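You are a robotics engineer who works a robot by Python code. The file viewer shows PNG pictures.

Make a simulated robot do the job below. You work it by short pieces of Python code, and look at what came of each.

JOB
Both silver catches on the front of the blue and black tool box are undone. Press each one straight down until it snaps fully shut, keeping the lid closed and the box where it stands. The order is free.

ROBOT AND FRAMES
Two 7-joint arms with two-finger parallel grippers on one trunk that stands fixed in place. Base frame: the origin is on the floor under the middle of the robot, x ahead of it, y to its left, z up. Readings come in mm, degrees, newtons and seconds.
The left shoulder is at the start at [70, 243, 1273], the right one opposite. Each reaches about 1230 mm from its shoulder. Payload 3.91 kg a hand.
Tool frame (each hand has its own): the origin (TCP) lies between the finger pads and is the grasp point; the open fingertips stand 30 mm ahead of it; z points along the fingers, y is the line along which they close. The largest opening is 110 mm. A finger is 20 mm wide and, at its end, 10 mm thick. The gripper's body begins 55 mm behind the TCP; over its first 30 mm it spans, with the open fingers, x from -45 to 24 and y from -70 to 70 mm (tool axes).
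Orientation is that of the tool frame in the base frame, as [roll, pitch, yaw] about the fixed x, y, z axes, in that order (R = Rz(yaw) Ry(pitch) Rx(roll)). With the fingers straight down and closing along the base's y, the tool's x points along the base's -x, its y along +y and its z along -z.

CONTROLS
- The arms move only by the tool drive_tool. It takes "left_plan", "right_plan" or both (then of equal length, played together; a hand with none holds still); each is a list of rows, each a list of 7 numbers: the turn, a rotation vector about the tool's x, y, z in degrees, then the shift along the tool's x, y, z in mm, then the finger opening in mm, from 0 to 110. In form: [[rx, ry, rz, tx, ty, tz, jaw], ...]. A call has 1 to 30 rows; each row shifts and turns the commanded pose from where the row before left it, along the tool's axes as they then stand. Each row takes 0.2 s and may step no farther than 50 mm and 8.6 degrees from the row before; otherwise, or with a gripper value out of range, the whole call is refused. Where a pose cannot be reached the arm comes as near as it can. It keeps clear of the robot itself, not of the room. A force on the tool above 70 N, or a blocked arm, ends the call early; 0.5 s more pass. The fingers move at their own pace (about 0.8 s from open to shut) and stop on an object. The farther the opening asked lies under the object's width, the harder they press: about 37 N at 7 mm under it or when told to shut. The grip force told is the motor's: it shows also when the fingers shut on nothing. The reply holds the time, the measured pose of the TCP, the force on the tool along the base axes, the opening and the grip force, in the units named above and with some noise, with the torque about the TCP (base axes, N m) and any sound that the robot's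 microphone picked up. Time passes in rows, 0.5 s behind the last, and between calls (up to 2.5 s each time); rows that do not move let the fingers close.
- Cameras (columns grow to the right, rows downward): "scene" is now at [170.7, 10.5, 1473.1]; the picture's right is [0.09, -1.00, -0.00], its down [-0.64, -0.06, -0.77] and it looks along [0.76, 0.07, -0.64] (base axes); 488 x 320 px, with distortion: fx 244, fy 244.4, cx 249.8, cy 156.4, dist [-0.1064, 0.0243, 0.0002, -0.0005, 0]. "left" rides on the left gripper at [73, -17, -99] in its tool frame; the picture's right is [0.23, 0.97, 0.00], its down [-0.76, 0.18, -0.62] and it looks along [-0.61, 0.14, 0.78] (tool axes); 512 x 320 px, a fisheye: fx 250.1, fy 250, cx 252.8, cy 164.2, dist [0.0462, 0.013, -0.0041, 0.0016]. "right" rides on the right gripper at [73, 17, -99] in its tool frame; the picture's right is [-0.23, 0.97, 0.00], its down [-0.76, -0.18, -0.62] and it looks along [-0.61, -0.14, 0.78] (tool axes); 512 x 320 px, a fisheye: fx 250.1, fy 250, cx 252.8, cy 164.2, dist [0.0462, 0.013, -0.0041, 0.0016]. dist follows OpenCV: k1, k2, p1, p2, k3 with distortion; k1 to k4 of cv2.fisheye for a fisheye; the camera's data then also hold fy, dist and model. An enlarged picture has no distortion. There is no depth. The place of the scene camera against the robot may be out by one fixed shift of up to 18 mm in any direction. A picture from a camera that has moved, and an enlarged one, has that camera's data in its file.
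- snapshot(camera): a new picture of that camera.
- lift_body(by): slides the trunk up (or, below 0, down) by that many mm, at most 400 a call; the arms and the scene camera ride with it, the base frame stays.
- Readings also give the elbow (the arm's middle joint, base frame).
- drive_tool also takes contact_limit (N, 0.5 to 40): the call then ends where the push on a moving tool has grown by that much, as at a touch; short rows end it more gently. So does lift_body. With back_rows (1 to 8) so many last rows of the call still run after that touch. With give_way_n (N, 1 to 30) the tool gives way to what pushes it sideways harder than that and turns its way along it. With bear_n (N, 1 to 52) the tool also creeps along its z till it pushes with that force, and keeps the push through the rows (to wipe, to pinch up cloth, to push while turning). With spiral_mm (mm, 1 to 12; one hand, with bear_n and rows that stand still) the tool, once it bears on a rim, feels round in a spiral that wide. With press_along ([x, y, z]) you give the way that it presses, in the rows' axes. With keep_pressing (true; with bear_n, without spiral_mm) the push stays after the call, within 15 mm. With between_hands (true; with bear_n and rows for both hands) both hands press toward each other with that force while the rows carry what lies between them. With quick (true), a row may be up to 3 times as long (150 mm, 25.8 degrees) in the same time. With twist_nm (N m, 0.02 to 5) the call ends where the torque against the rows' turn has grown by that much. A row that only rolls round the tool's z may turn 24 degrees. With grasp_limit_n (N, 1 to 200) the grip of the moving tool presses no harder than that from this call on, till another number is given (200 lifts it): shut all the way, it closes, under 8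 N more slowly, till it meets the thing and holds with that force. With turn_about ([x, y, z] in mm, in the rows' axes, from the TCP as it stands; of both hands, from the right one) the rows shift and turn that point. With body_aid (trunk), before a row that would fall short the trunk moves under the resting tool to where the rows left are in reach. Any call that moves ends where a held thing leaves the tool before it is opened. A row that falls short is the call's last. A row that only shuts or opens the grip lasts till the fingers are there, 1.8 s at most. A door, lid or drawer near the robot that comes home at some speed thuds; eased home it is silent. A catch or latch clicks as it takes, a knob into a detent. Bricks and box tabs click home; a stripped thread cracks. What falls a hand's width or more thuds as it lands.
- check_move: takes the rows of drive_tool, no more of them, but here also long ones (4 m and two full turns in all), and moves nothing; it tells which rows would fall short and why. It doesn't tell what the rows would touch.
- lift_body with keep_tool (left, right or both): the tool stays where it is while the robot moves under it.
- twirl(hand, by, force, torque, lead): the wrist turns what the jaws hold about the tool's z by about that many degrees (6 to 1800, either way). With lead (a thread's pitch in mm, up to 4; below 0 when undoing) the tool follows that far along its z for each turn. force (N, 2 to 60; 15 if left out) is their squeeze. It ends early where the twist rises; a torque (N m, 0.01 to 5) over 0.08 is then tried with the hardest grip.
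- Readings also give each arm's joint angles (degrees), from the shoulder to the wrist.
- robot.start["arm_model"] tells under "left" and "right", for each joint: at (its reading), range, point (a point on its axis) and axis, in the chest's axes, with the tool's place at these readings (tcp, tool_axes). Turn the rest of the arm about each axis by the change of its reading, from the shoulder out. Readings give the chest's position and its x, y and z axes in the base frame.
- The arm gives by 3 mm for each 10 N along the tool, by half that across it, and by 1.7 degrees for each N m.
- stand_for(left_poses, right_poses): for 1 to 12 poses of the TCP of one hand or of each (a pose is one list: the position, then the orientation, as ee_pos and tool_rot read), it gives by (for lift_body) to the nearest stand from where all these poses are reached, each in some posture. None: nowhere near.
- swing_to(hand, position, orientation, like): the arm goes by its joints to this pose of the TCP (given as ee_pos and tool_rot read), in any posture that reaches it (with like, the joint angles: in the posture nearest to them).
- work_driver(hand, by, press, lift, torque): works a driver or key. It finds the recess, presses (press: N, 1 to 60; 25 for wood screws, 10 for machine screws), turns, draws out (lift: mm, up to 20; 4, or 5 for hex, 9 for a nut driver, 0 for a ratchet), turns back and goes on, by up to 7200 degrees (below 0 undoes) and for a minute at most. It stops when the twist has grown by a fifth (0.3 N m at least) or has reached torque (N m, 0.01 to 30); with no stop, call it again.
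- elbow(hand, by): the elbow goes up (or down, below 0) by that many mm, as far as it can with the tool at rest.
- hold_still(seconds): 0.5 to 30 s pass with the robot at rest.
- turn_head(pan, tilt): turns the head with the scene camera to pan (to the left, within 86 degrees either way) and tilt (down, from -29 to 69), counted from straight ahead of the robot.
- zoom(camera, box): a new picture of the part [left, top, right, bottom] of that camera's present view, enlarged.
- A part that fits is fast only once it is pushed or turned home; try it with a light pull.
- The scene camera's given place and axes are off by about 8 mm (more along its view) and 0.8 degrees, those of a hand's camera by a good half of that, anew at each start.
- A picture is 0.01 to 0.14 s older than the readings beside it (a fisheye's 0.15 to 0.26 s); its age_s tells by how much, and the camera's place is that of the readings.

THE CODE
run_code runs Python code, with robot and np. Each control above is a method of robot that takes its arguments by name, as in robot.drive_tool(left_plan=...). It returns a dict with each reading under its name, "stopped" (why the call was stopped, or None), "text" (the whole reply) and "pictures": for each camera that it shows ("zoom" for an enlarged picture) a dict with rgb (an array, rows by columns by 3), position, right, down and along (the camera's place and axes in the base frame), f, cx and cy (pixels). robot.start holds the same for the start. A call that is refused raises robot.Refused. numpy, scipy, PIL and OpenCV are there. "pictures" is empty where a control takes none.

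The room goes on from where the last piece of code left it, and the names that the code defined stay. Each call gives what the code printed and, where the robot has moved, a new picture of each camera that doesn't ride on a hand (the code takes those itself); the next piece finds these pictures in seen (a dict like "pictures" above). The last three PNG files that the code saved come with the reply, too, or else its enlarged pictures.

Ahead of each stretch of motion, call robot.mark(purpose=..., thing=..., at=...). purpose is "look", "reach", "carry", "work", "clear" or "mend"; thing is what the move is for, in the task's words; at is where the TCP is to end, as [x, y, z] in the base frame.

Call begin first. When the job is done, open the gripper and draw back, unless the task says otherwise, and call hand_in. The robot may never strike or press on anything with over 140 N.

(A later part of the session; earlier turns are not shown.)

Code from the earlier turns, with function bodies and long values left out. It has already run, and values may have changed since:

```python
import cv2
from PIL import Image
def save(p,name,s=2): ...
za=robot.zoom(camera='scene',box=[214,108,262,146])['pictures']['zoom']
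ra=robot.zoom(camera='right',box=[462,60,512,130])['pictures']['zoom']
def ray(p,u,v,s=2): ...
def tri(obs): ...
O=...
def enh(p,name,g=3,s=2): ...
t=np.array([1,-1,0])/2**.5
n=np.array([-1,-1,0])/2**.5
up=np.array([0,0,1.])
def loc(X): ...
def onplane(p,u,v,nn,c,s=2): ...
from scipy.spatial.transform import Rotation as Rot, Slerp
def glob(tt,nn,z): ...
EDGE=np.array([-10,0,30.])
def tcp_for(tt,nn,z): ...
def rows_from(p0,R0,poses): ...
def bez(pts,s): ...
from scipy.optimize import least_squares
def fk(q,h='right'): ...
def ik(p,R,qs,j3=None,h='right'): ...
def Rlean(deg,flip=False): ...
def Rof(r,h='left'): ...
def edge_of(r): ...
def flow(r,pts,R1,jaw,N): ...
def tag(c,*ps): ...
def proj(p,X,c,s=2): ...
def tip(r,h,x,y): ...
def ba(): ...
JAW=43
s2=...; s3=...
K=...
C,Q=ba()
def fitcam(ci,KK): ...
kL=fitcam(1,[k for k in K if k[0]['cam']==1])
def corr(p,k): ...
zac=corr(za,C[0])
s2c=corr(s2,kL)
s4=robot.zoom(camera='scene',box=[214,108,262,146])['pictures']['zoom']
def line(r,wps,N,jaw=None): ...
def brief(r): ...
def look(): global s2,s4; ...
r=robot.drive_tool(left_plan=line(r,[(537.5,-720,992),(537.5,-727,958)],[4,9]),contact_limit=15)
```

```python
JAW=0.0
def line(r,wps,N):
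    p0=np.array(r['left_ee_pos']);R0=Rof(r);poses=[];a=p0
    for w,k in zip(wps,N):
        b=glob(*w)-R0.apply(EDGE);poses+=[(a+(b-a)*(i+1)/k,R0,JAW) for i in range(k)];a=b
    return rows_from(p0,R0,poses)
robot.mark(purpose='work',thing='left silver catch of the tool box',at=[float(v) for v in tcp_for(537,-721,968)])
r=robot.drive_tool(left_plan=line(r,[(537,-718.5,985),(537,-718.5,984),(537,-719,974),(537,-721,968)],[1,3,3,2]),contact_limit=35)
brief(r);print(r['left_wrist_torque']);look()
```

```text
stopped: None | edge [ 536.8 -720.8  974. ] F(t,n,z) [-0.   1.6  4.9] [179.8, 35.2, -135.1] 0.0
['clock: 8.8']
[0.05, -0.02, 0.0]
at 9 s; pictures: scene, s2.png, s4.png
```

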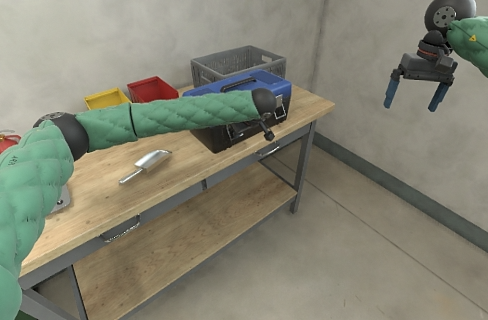

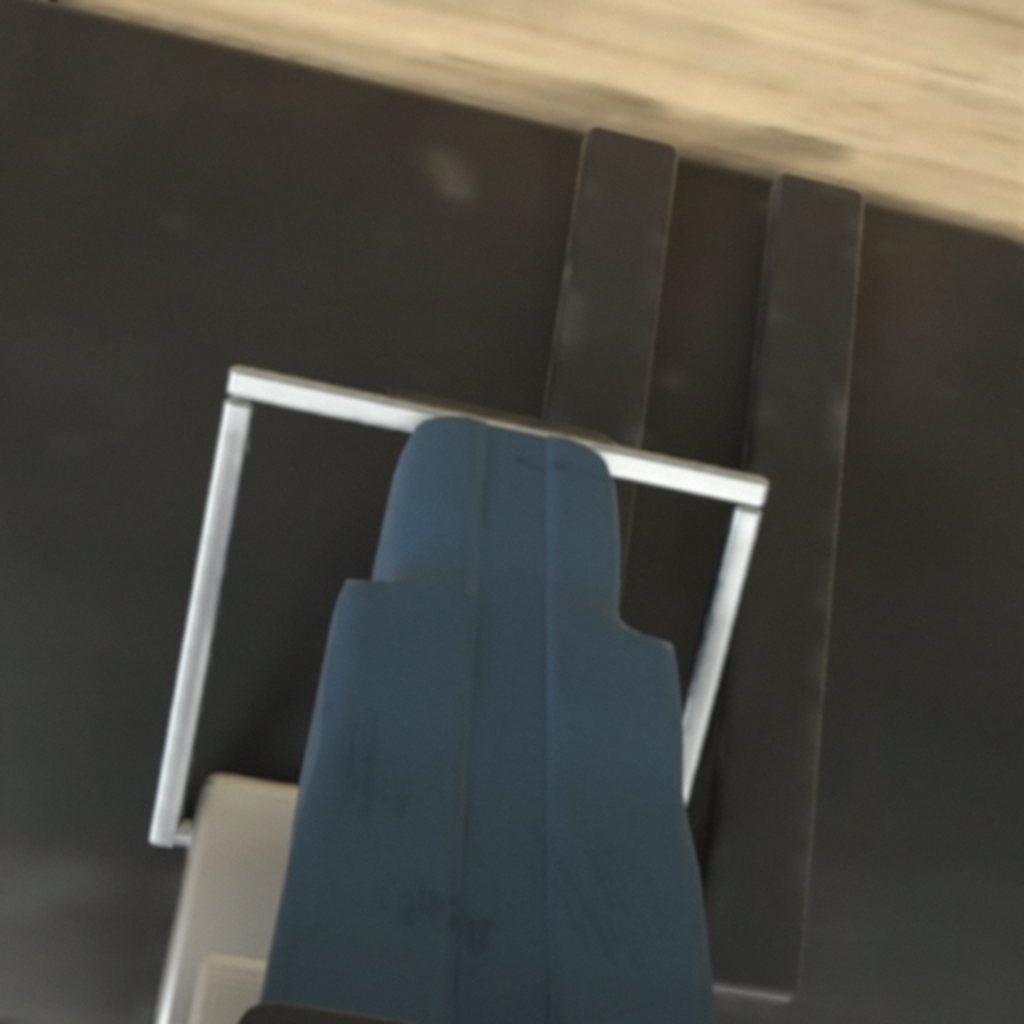

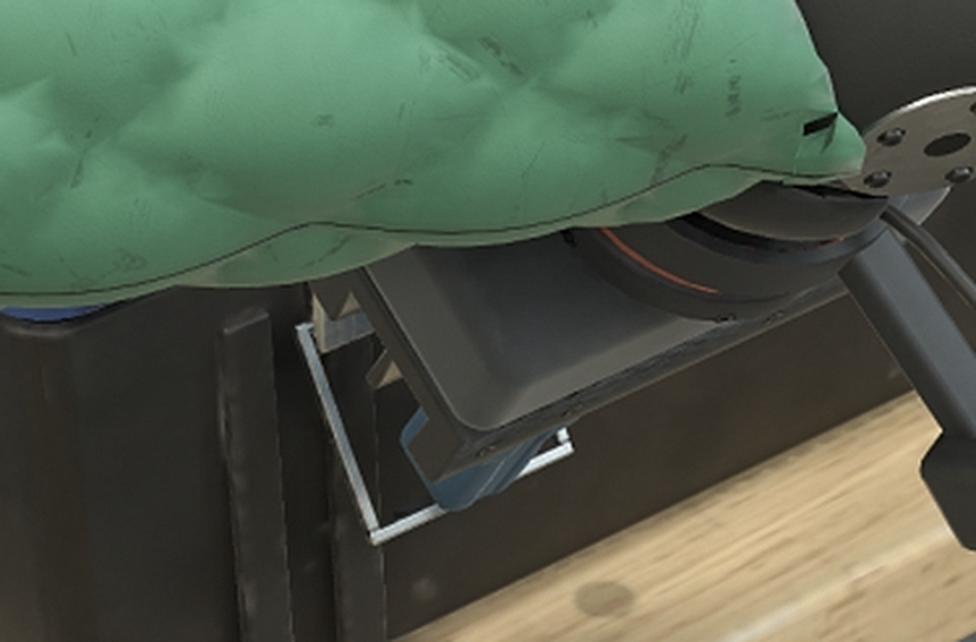

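```python
def push(r,dn,dz,k,dt=0):
    e=edge_of(r);return line(r,[(e[0]+dt,e[1]+dn,e[2]+dz)],[k])
robot.mark(purpose='work',thing='left silver catch of the tool box',at=[float(v) for v in tcp_for(537,-723,967)])
r=robot.drive_tool(left_plan=push(r,-2,-7,3),contact_limit=35)
brief(r);print(r['left_wrist_torque']);look()
```

```text
stopped: None | edge [ 536.8 -720.9  973.9] F(t,n,z) [-3.   5.2 21.4] [179.9, 35.5, -135.2] 0.0
['clock: 9.6']
[0.14, -0.04, -0.02]
at 10 s; pictures: scene, s2.png, s4.png
```

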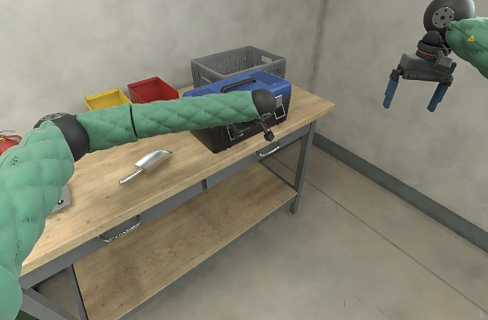

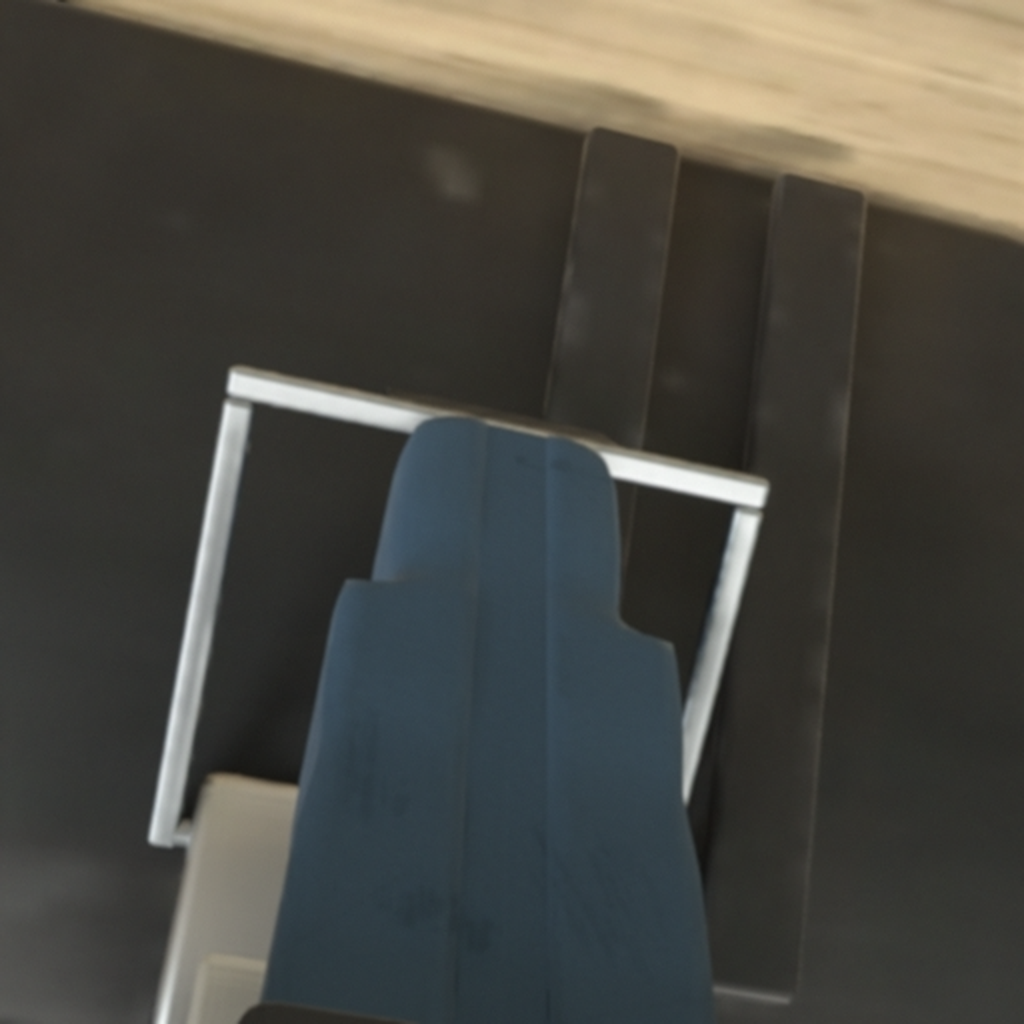

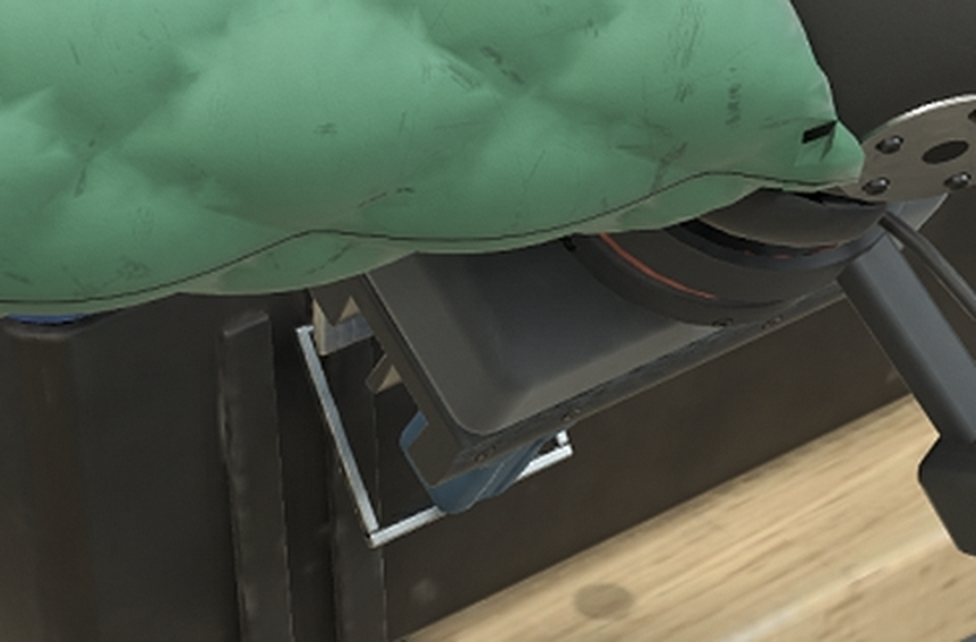

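```python
s1=robot.snapshot(camera='left')['pictures']['left'];save(s1,'s1.png')
b1=robot.zoom(camera='left',box=[0,100,50,200])['pictures']['zoom'];save(b1,'b1.png')
b2=robot.zoom(camera='scene',box=[270,92,290,110])['pictures']['zoom'];save(b2,'b2.png')
```

```text
at 10 s; pictures: s1.png, b1.png, b2.png
```

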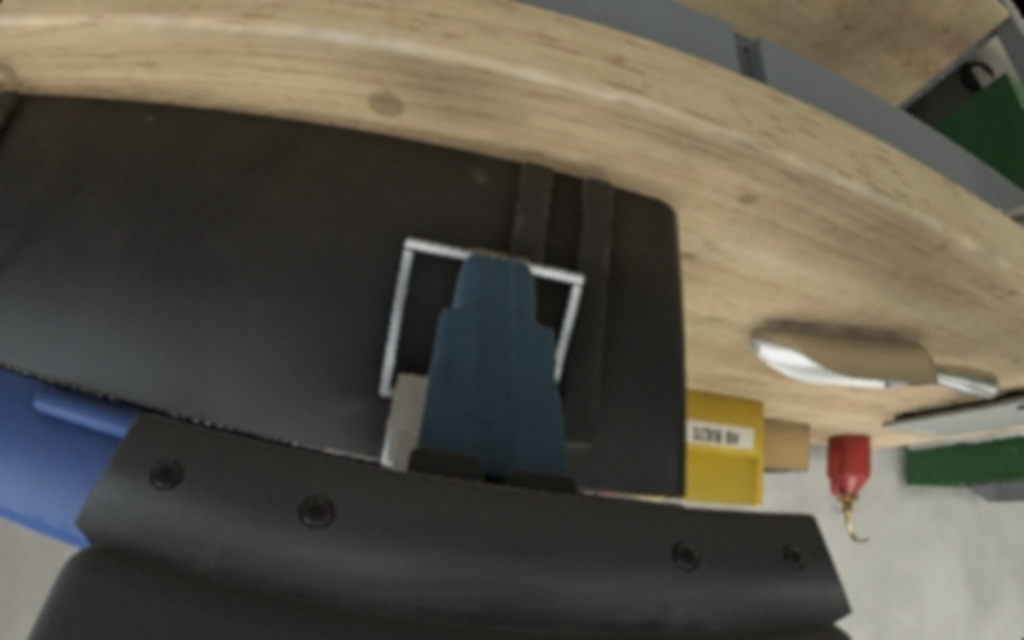

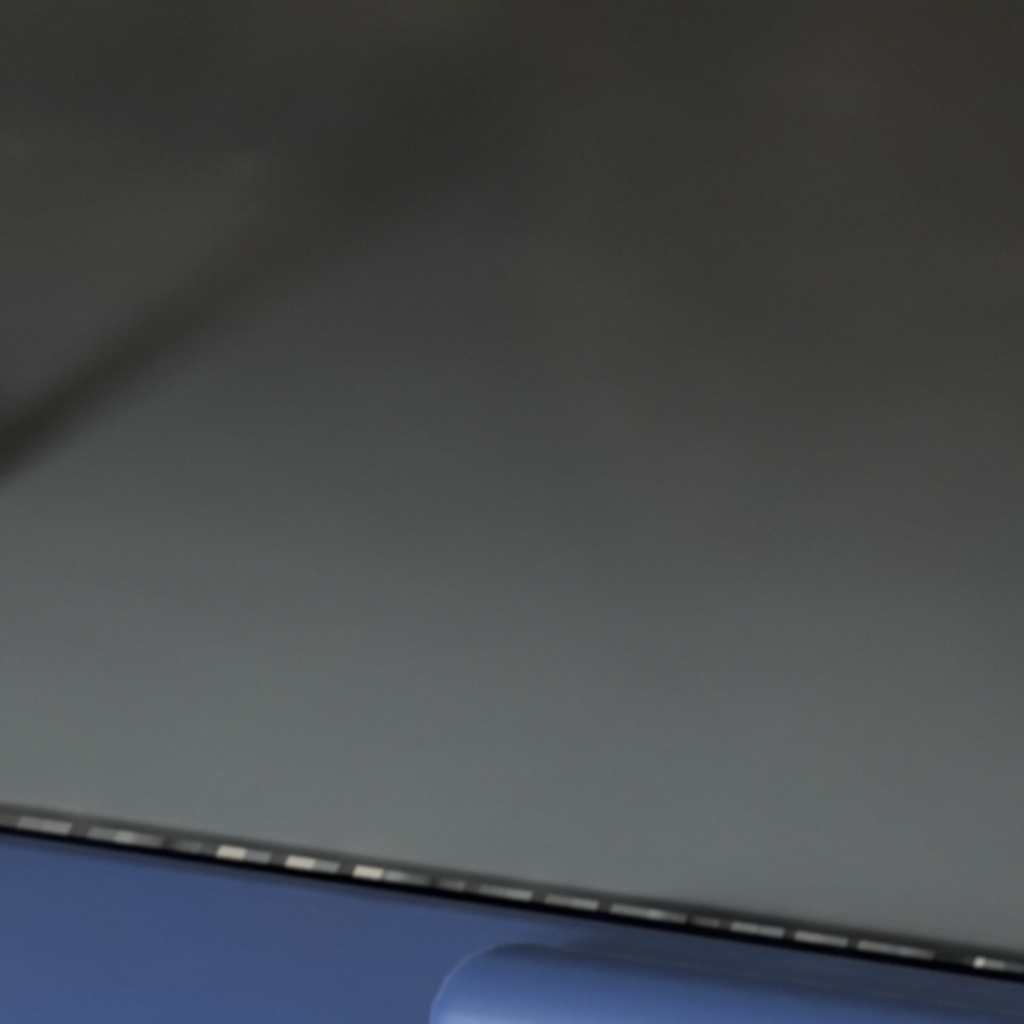

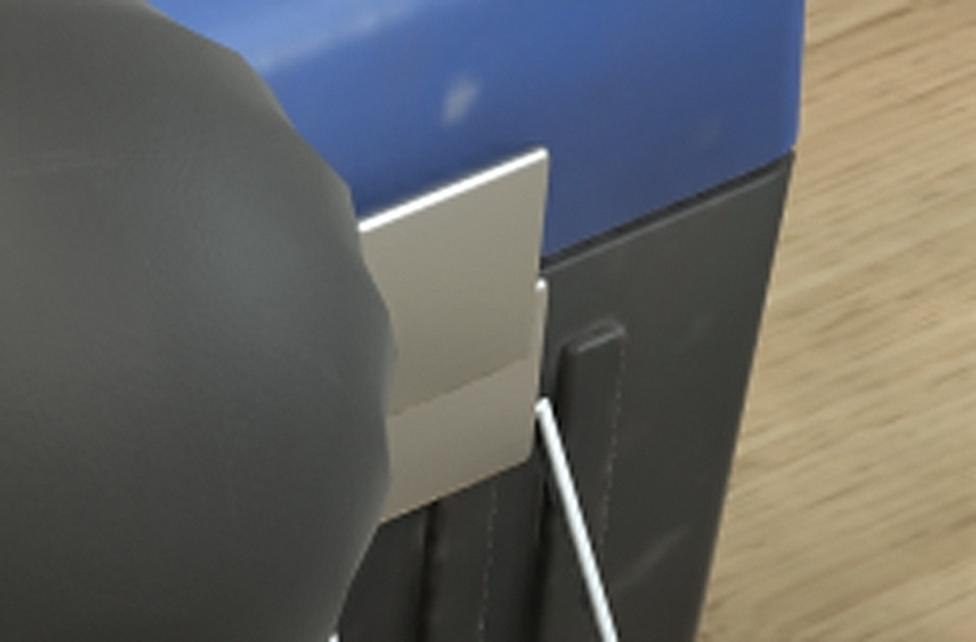

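```python
sLow=s2;rLow=r
RW=Rlean(8)
rr=dict(r);rr['left_ee_pos']=np.array(r['left_ee_pos'])+glob(0,-2,-8.5)
hov=tcp_for(537,-730,1056)
rows=flow(rr,[tcp_for(537,-712,1010),tcp_for(537,-712,1062),hov],RW,0,9)
ck=robot.check_move(left_plan=rows)['text'];print(ck)
if 'every row' in ck:
    robot.mark(purpose='reach',thing='top edge of the left silver catch',at=[float(v) for v in hov])
    r=robot.drive_tool(left_plan=rows);brief(r)
    look();s1=robot.snapshot(camera='left')['pictures']['left'];save(s1,'s1.png')
```

```text
every row is in reach
stopped: None | edge [ 537.1 -729.8 1054.1] F(t,n,z) [-0.4 -0.2 -0.7] [-179.8, 7.8, -134.9] 0.0
['clock: 11.7']
at 12 s; pictures: scene, s2.png, s4.png, s1.png
```

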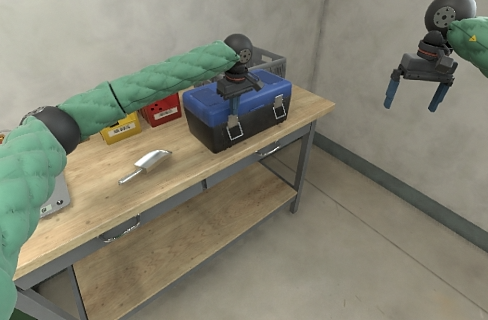

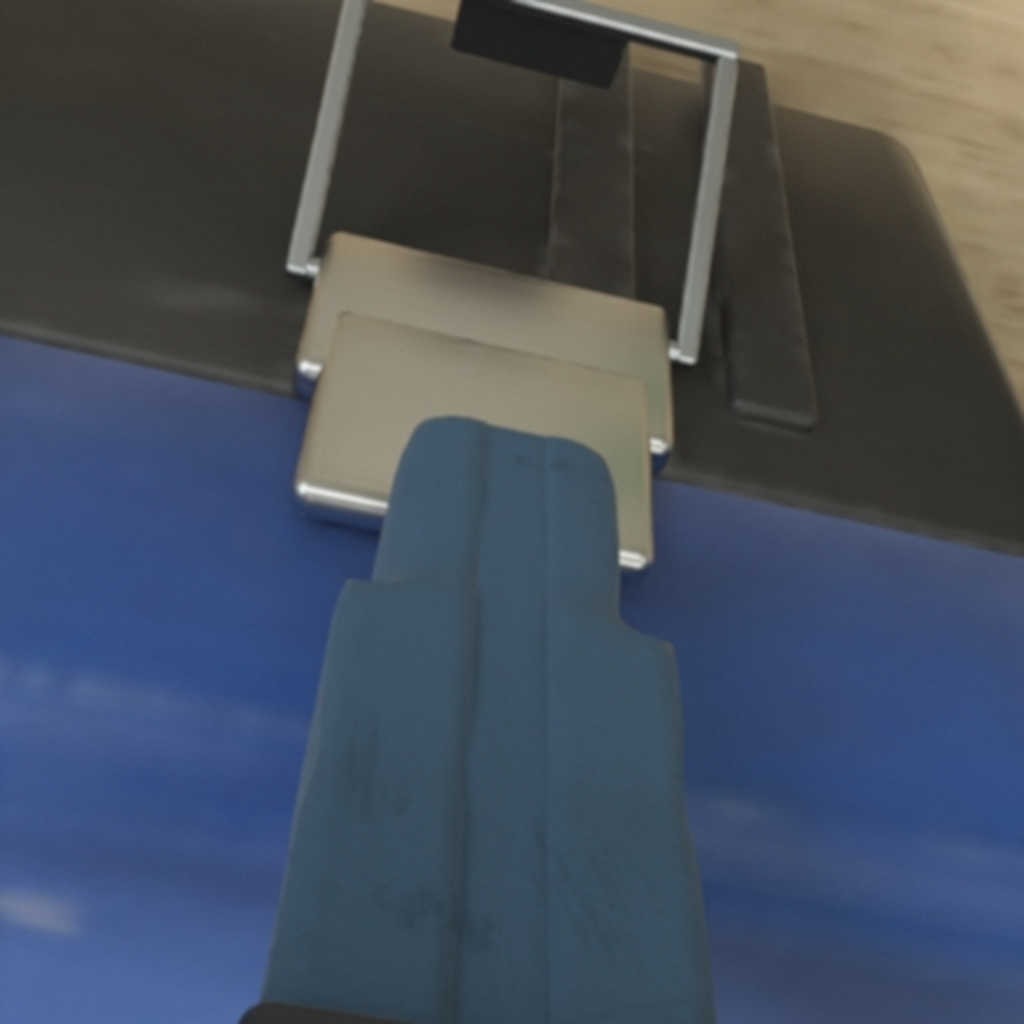

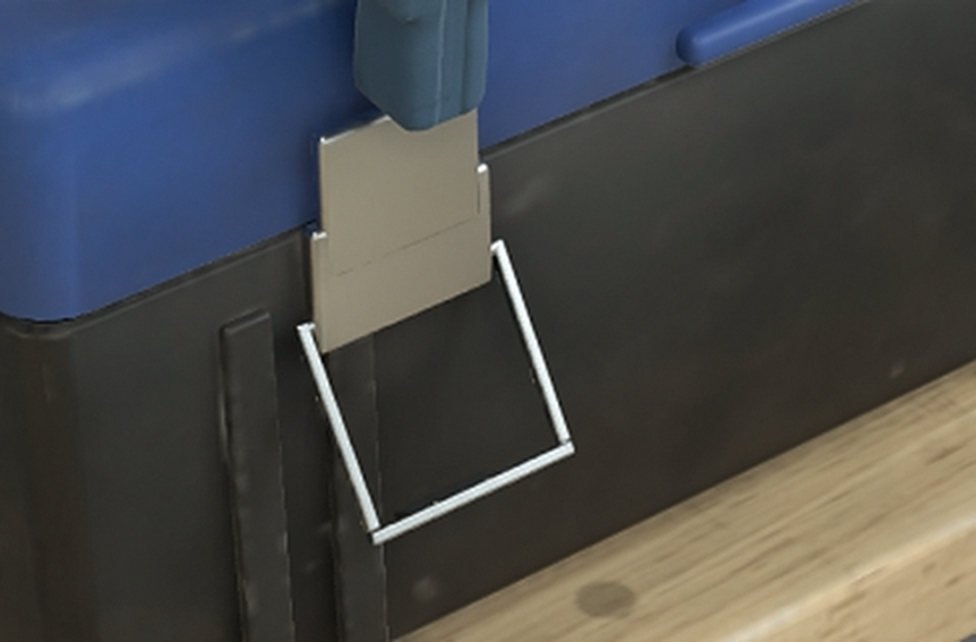

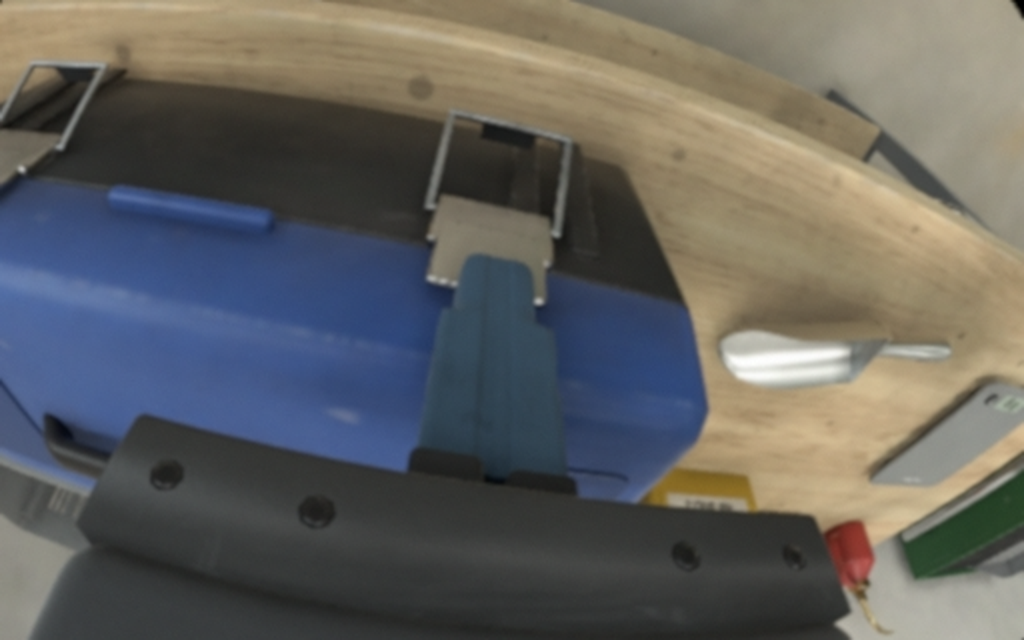

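```python
sHi=s2;s4Hi=s4;rHi=r
lo=corr(sLow,kL);hi=corr(sHi,kL)
for k,o in {'lowplate br':[(lo,209,772),(hi,332,232)],'upplate br':[(lo,204,953),(hi,341,311)],'pivot r':[(lo,160,838),(hi,296,268)],'bar l':[(lo,766,503),(hi,737,49)],'rib top':[(lo,797,996),(hi,817,418)]}.items():
    X,e=tri(o);print(k,loc(X),e)
for nn in (-727,-729,-731,-733):
    a=loc(onplane(hi,294,482,n,nn));b=loc(onplane(hi,655,556,n,nn));print(nn,a,b,a[0]-b[0],'back',loc(onplane(hi,330,521,up,a[2])))
    c=loc(onplane(hi,300,362,n,nn));print('   lowplate top',c,'seam',[loc(onplane(hi,u,v,up,c[2]+dz)) for u,v,dz in ((280,393,0),(280,393,3))])
# seam height from the low view
print(loc(b1['position']),loc(corr(b1,kL)['position']),loc(onplane(corr(b1,kL),500,905,n,-736)))
b3=robot.zoom(camera='left',box=[0,20,70,110])['pictures']['zoom'];save(b3,'b3.png')
b4=robot.zoom(camera='right',box=[480,85,512,135])['pictures']['zoom'];save(b4,'b4.png')
```

```text
lowplate br [ 559.8 -731.6  994.1] [0.4 0.4]
upplate br [ 556.5 -730.4 1012.4] [0.3 0.3]
pivot r [ 563.2 -733.2 1001.4] [0.2 0.2]
bar l [ 510.4 -709.5  961.3] [1.2 1.2]
rib top [ 493.8 -733.9 1007.1] [1.1 1.1]
-727 [ 557.4 -727.  1048. ] [ 519.5 -727.  1048. ] 37.85241133689931 back [ 553.1 -731.2 1048. ]
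   lowplate top [ 559.7 -727.  1028.3] seam [array([ 561.4, -731.8, 1028.3]), array([ 561.2, -729.4, 1031.3])]
-729 [ 557.5 -729.  1045.7] [ 518.9 -729.  1045.7] 38.603187933563504 back [ 553.2 -733.3 1045.7]
   lowplate top [ 559.9 -729.  1025.7] seam [array([ 561.6, -733.9, 1025.7]), array([ 561.4, -731.5, 1028.7])]
-731 [ 557.6 -731.  1043.5] [ 518.2 -731.  1043.4] 39.3539645302277 back [ 553.2 -735.4 1043.5]
   lowplate top [ 560. -731. 1023.] seam [array([ 561.8, -736. , 1023. ]), array([ 561.5, -733.6, 1026. ])]
-733 [ 557.7 -733.  1041.2] [ 517.6 -733.  1041.1] 40.104741126891895 back [ 553.2 -737.5 1041.2]
   lowplate top [ 560.2 -733.  1020.4] seam [array([ 561.9, -738.1, 1020.4]), array([ 561.7, -735.7, 1023.4])]
[ 554.4 -576.6 1028.9] [ 551.2 -574.5 1020.8] [ 689.8 -736.  1022.7]
at 12 s; pictures: b3.png, b4.png
```

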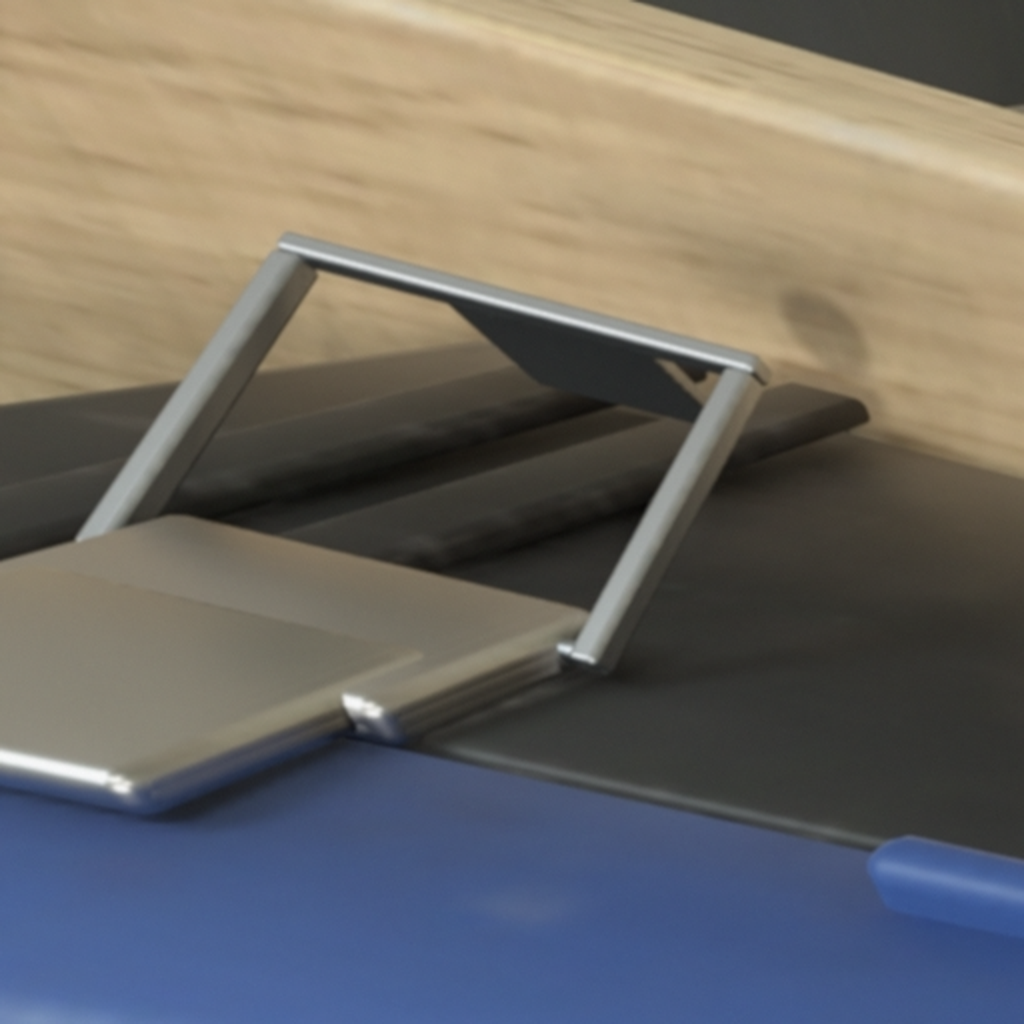

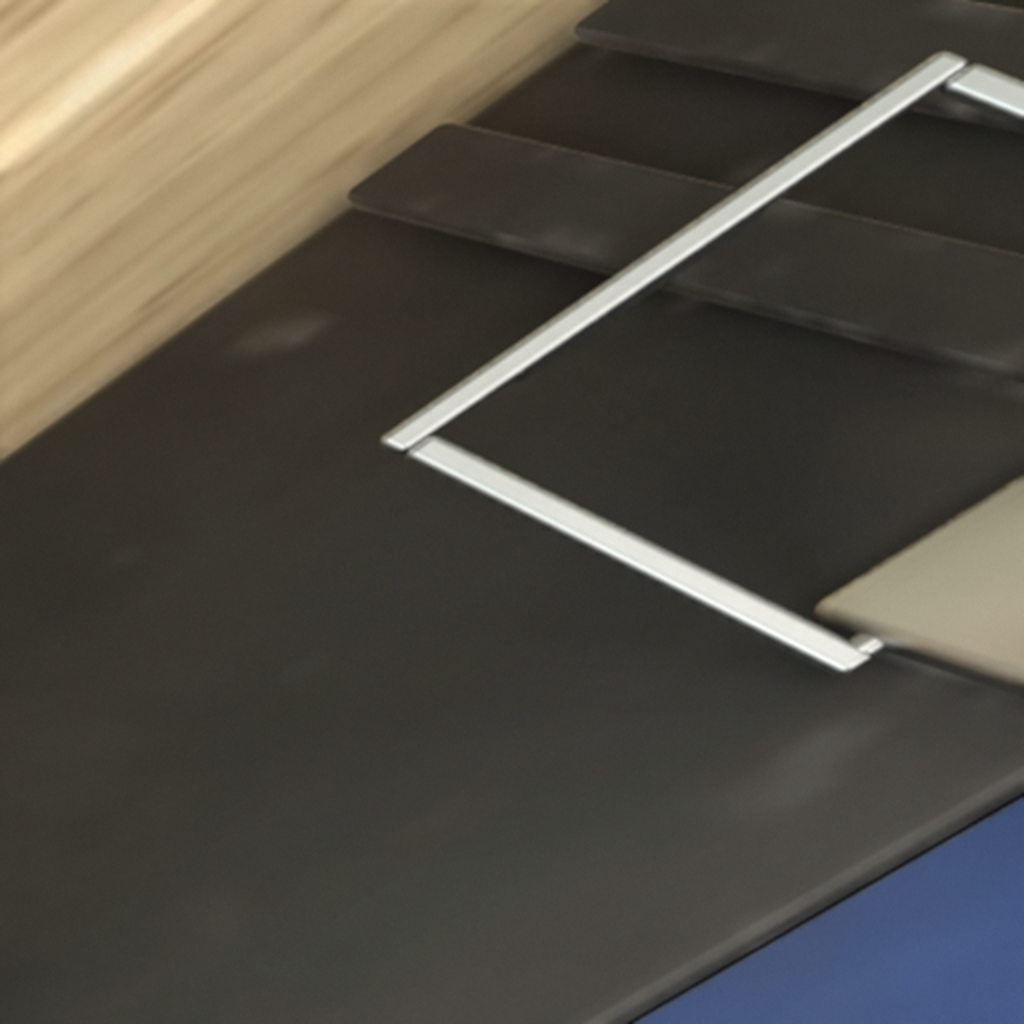

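```python
robot.mark(purpose='work',thing='left silver catch of the tool box',at=[float(v) for v in tcp_for(537.5,-734.5,1022)])
r=robot.drive_tool(left_plan=line(r,[(537.5,-734.5,1050),(537.5,-734.5,1014)],[2,9]),contact_limit=25)
brief(r);print(r['left_wrist_torque']);look()
```

```text
stopped: stopped in row 7 (left hand): the force on the tool changed by as much as was asked; the commanded pose now lies on the row's line, as far along as the tool got | edge [ 539.4 -735.7 1048.4] F(t,n,z) [ 0.4 -0.3  4.7] [179.8, 7.5, -135.1] 0.0
['clock: 13.6', "stopped in row 7 (left hand): the force on the tool changed by as much as was asked; the commanded pose now lies on the row's line, as far along as the tool got"]
[0.0, -0.07, -0.05]
at 14 s; pictures: scene, s2.png, s4.png
```

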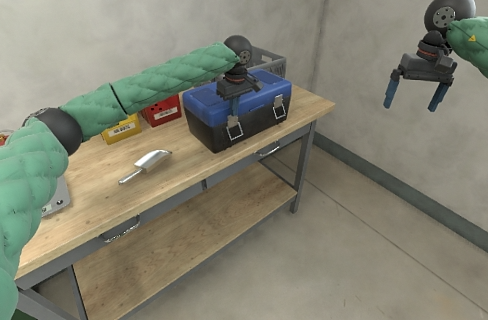

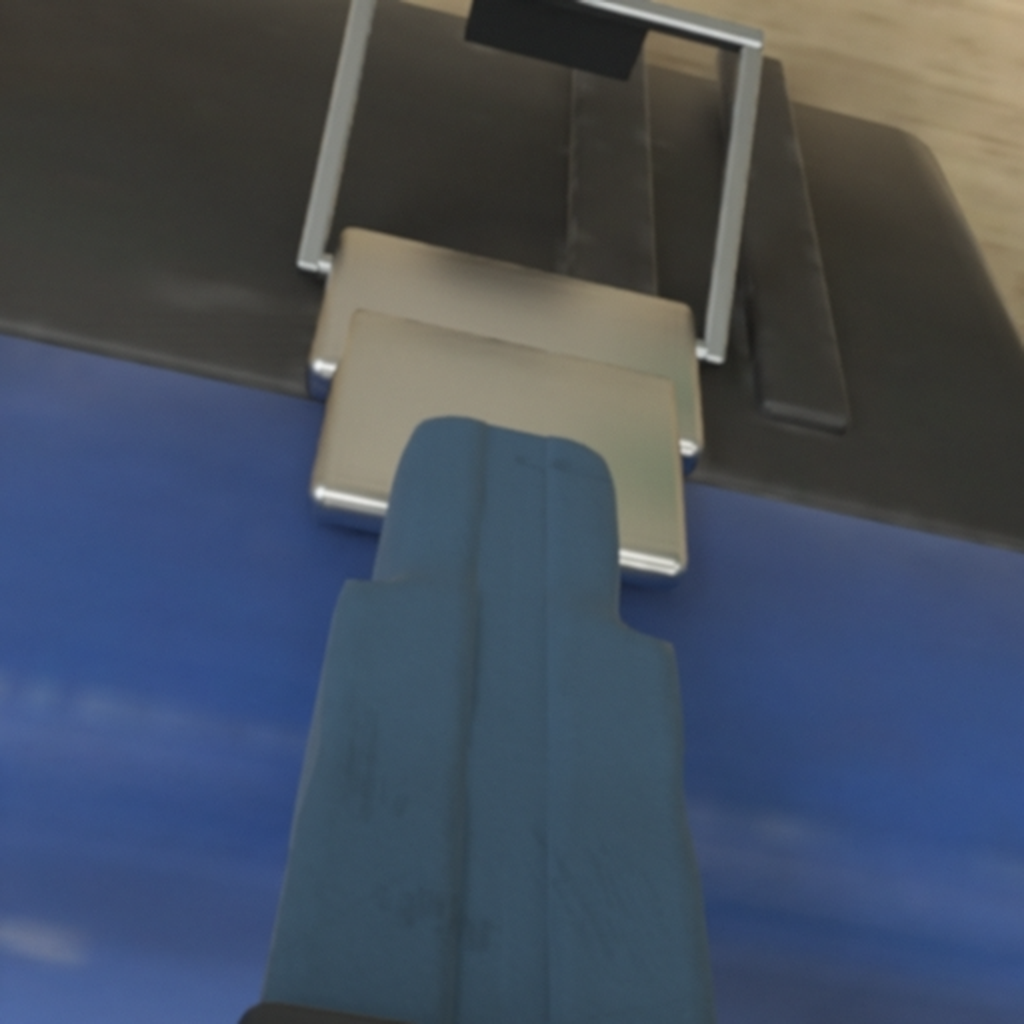

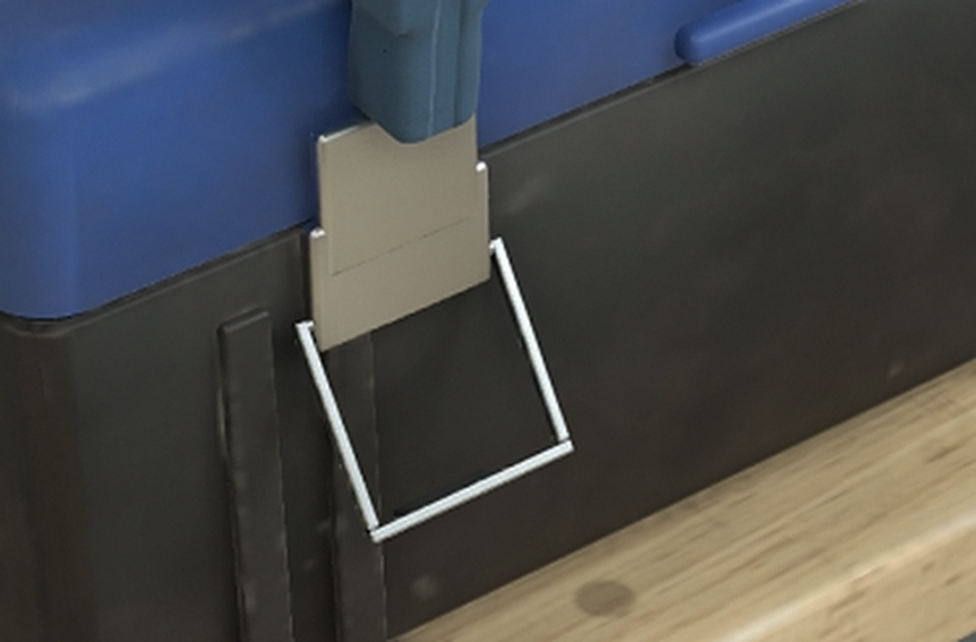

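```python
import os
print(sorted(f for f in os.listdir('.') if f.endswith('.png')))
sOn=s2;s4On=s4
def gray(p): return cv2.cvtColor(p['rgb'] if isinstance(p,dict) else p,cv2.COLOR_RGB2GRAY)
def track(a,b,pts,w=15):
    p=np.float32([[v[0]/2,v[1]/2] for v in pts.values()])
    q,st,_=cv2.calcOpticalFlowPyrLK(gray(a),gray(b),p,None,winSize=(w,w),maxLevel=2)
    for k,d in zip(pts,q-p): print('  %-12s %6.2f %6.2f'%(k,2*d[0],2*d[1]))
pts={'up tl':(340,142),'low tl':(335,235),'low tr':(501,169),'low bl':(340,354),'piv l':(320,330),'piv r':(514,246),'bar l':(393,541),'bar r':(587,449),'rib':(262,322),'lidtab':(700,50),'lidcorner':(60,322),'spot':(613,598)}
print('start->hover');track(za,s4Hi,pts);print('start->now');track(za,s4On,pts)
c1=robot.zoom(camera='scene',box=[224,107,246,125])['pictures']['zoom'];save(c1,'c1.png')
c2=robot.zoom(camera='left',box=[205,100,290,175])['pictures']['zoom'];save(c2,'c2.png')
```

```text
['b1.png', 'b2.png', 'b3.png', 'b4.png', 'e1.png', 'e2.png', 'f1.png', 'f2.png', 'f3.png', 'g1.png', 'g2.png', 'g3.png', 'h.png', 'la.png', 'la2.png', 'lb.png', 'ra.png', 'rb.png', 'rc.png', 's1.png', 's2.png', 's3.png', 's4.png', 'za.png', 'zb.png', 'zc.png']
start->hover
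  up tl        -16.57   0.31
  low tl       -17.17  -0.59
  low tr       -186.71 -241.36
  low bl       -17.11  -2.01
  piv l        -17.02  -1.65
  piv r        -15.94  -1.85
  bar l        -16.60  -2.31
  bar r        -16.07  -1.89
  rib          -20.79  -0.45
  lidtab        -8.21  -2.19
  lidcorner    -22.83 -27.37
  spot         183.55 -43.00
start->now
  up tl        -17.84  -2.21
  low tl       -18.29  -3.13
  low tr       -200.12 -247.97
  low bl       -18.59  -4.12
  piv l        -18.33  -3.47
  piv r        -17.39  -3.65
  bar l        -17.76  -4.15
  bar r        -17.23  -3.60
  rib          -20.68  -2.96
  lidtab        -9.20  -3.85
  lidcorner    -23.13 -28.57
  spot           1.16   2.84
at 14 s; pictures: c1.png, c2.png
```

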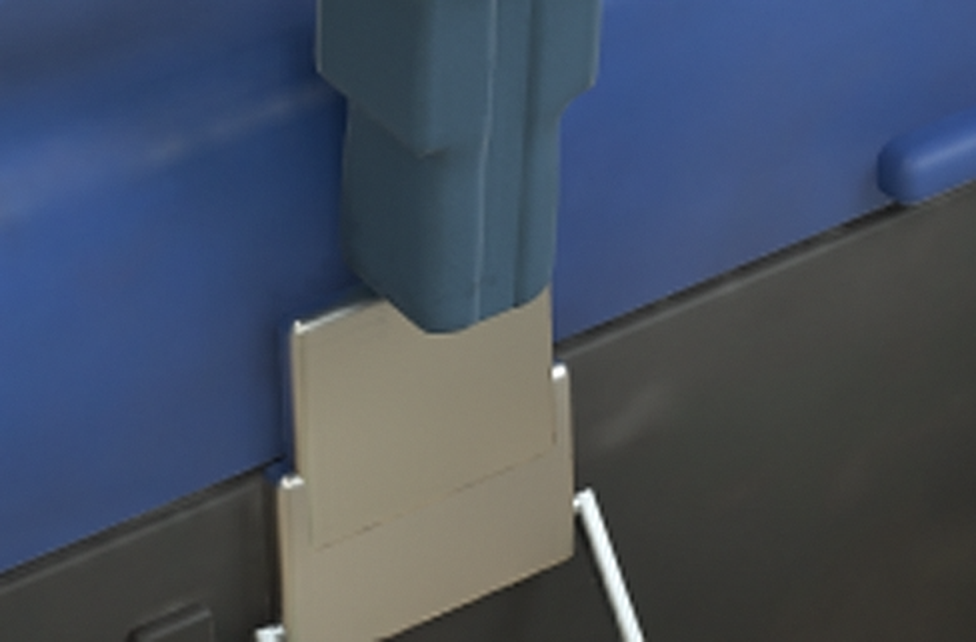

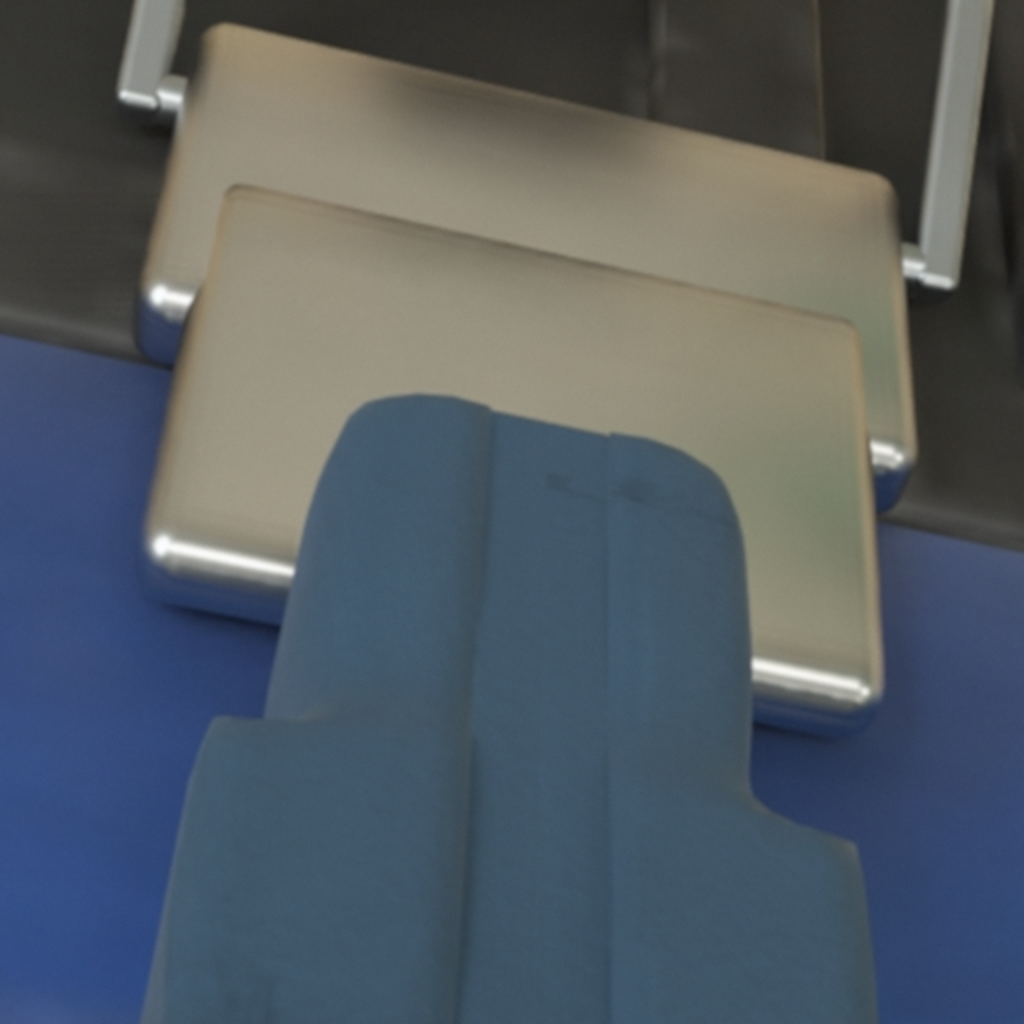

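```python
robot.mark(purpose='work',thing='left silver catch of the tool box',at=[float(v) for v in tcp_for(538,-735,1033)])
r=robot.drive_tool(left_plan=push(r,0,-15,4,dt=-1))
brief(r);print(r['left_wrist_torque']);look()
```

```text
stopped: None | edge [ 538.9 -736.6 1047.4] F(t,n,z) [ 4.  -1.  31.1] [-179.4, 8.5, -135.1] 0.0
['clock: 14.9']
[0.12, -0.19, -0.03]
at 15 s; pictures: scene, s2.png, s4.png
```

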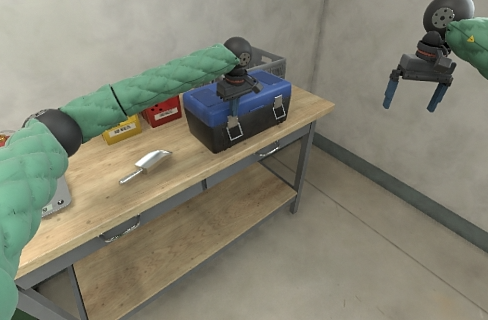

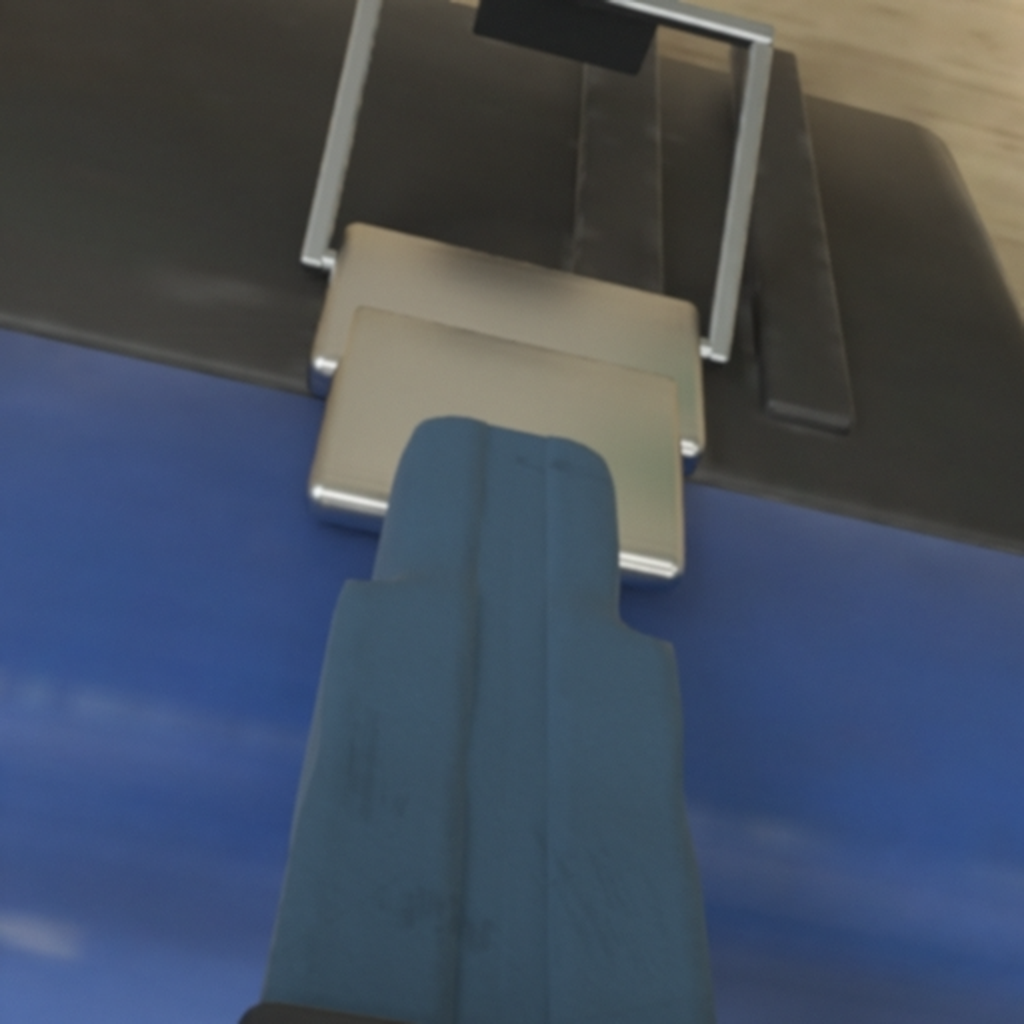

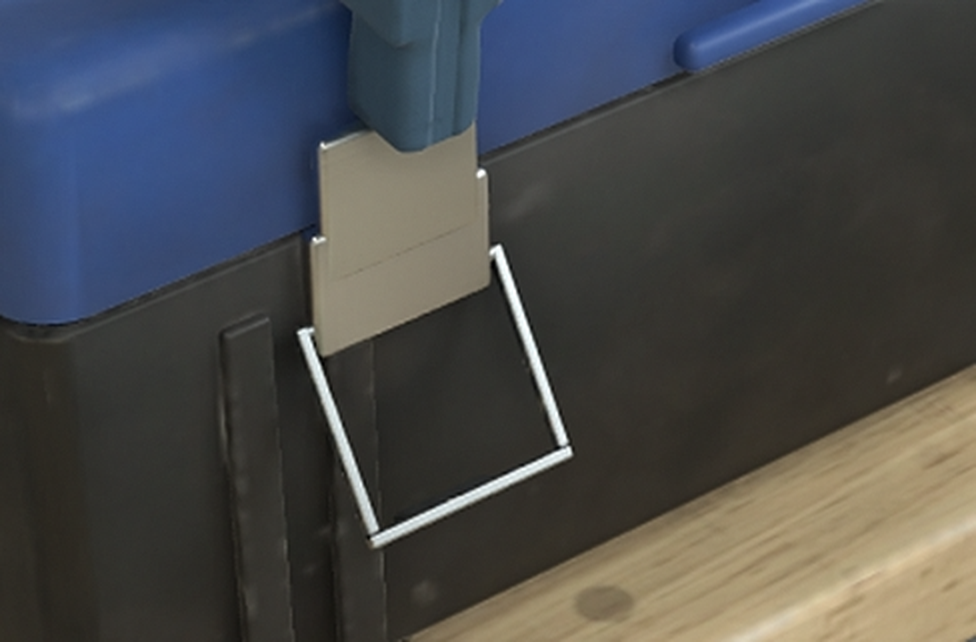

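```python
def tm(a,b,pts,w=7,sr=14):
    A=cv2.resize(gray(a),None,fx=8,fy=8,interpolation=cv2.INTER_CUBIC);B=cv2.resize(gray(b),None,fx=8,fy=8,interpolation=cv2.INTER_CUBIC)
    for k,(u,v) in pts.items():
        u*=4;v*=4;T=A[v-8*w:v+8*w,u-8*w:u+8*w];m=8*(w+sr);y0=max(0,v-m);x0=max(0,u-m)
        R=cv2.matchTemplate(B[y0:v+m,x0:u+m],T,cv2.TM_CCOEFF_NORMED);_,c,_,l=cv2.minMaxLoc(R)
        print('  %-10s %6.2f %6.2f  %.2f'%(k,(l[0]+x0+8*w-u)/4,(l[1]+y0+8*w-v)/4,c))
pts={'up tl':(322,140),'low tl':(318,235),'low tr':(482,168),'low bl':(323,352),'piv l':(304,328),'piv r':(498,245),'bar l':(377,539),'bar r':(570,447),'rib':(264,315),'rib2':(224,328),'lidtab':(686,50),'spot':(606,598)}
print('hover->5N');tm(s4Hi,s4On,pts);print('hover->31N');tm(s4Hi,s4,pts)
p2={'up tr':(317,493),'up tl':(678,567),'up br':(357,312),'low tr':(320,367),'low tl':(690,447),'low br':(346,230),'low bl':(688,305),'piv r':(305,264),'piv l':(716,357),'rib':(843,422),'rib2':(766,408),'scuff':(45,940)}
print('hand 5N->31N');tm(sOn,s2,p2)
```

```text
hover->5N
  up tl       -1.25  -2.00  0.98
  low tl      -1.25  -2.50  0.98
  low tr      -1.25  -1.75  0.99
  low bl      -1.50  -2.25  0.99
  piv l       -1.25  -2.00  0.99
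  piv r       -1.50  -2.00  0.99
  bar l       -1.00  -2.00  0.98
  bar r       -1.00  -1.75  0.99
  rib         -1.50  -1.75  0.97
  rib2        -1.25  -2.00  0.97
  lidtab      -1.25  -1.75  0.99
  spot        -0.25  -1.25  0.95
hover->31N
  up tl       -0.50   4.75  0.99
  low tl      -0.50   4.50  0.99
  low tr      -1.25   5.25  0.99
  low bl      -0.50   4.25  0.99
  piv l       -0.50   4.25  0.99
  piv r       -1.50   4.75  0.99
  bar l       -0.75   3.25  0.98
  bar r       -1.50   4.00  0.99
  rib         -0.50   4.25  0.97
  rib2         0.00   4.25  0.98
  lidtab      -2.50   6.25  0.99
  spot        -1.00   4.00  0.95
hand 5N->31N
  up tr       -2.25  -0.75  1.00
  up tl       -2.75   2.25  1.00
  up br        2.50  -2.50  0.95
  low tr       1.25  -2.75  1.00
  low tl       1.25   0.50  1.00
  low br       4.50  -4.75  1.00
  low bl       5.00  -1.75  1.00
  piv r        4.00  -4.25  1.00
  piv l        4.25  -1.00  1.00
  rib          4.25   0.25  0.99
  rib2         4.00  -0.25  0.99
  scuff       -6.50  -7.75  0.98
at 15 s; pictures: none, as the robot has not moved
```

```python
def stretch(p,name,lo=35,hi=85,s=2):
    a=cv2.GaussianBlur(p['rgb'],(0,0),1.0).astype(float)
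    a=np.clip((a-lo)/(hi-lo)*255,0,255).astype(np.uint8)
    Image.fromarray(a).resize((a.shape[1]*s,a.shape[0]*s),Image.LANCZOS).save(name)
d1=robot.zoom(camera='left',box=[195,45,305,135])['pictures']['zoom']
stretch(d1,'d1.png');stretch(s2c,'d2.png');stretch(sLow,'d3.png')
```

```text
at 15 s; pictures: d1.png, d2.png, d3.png
```

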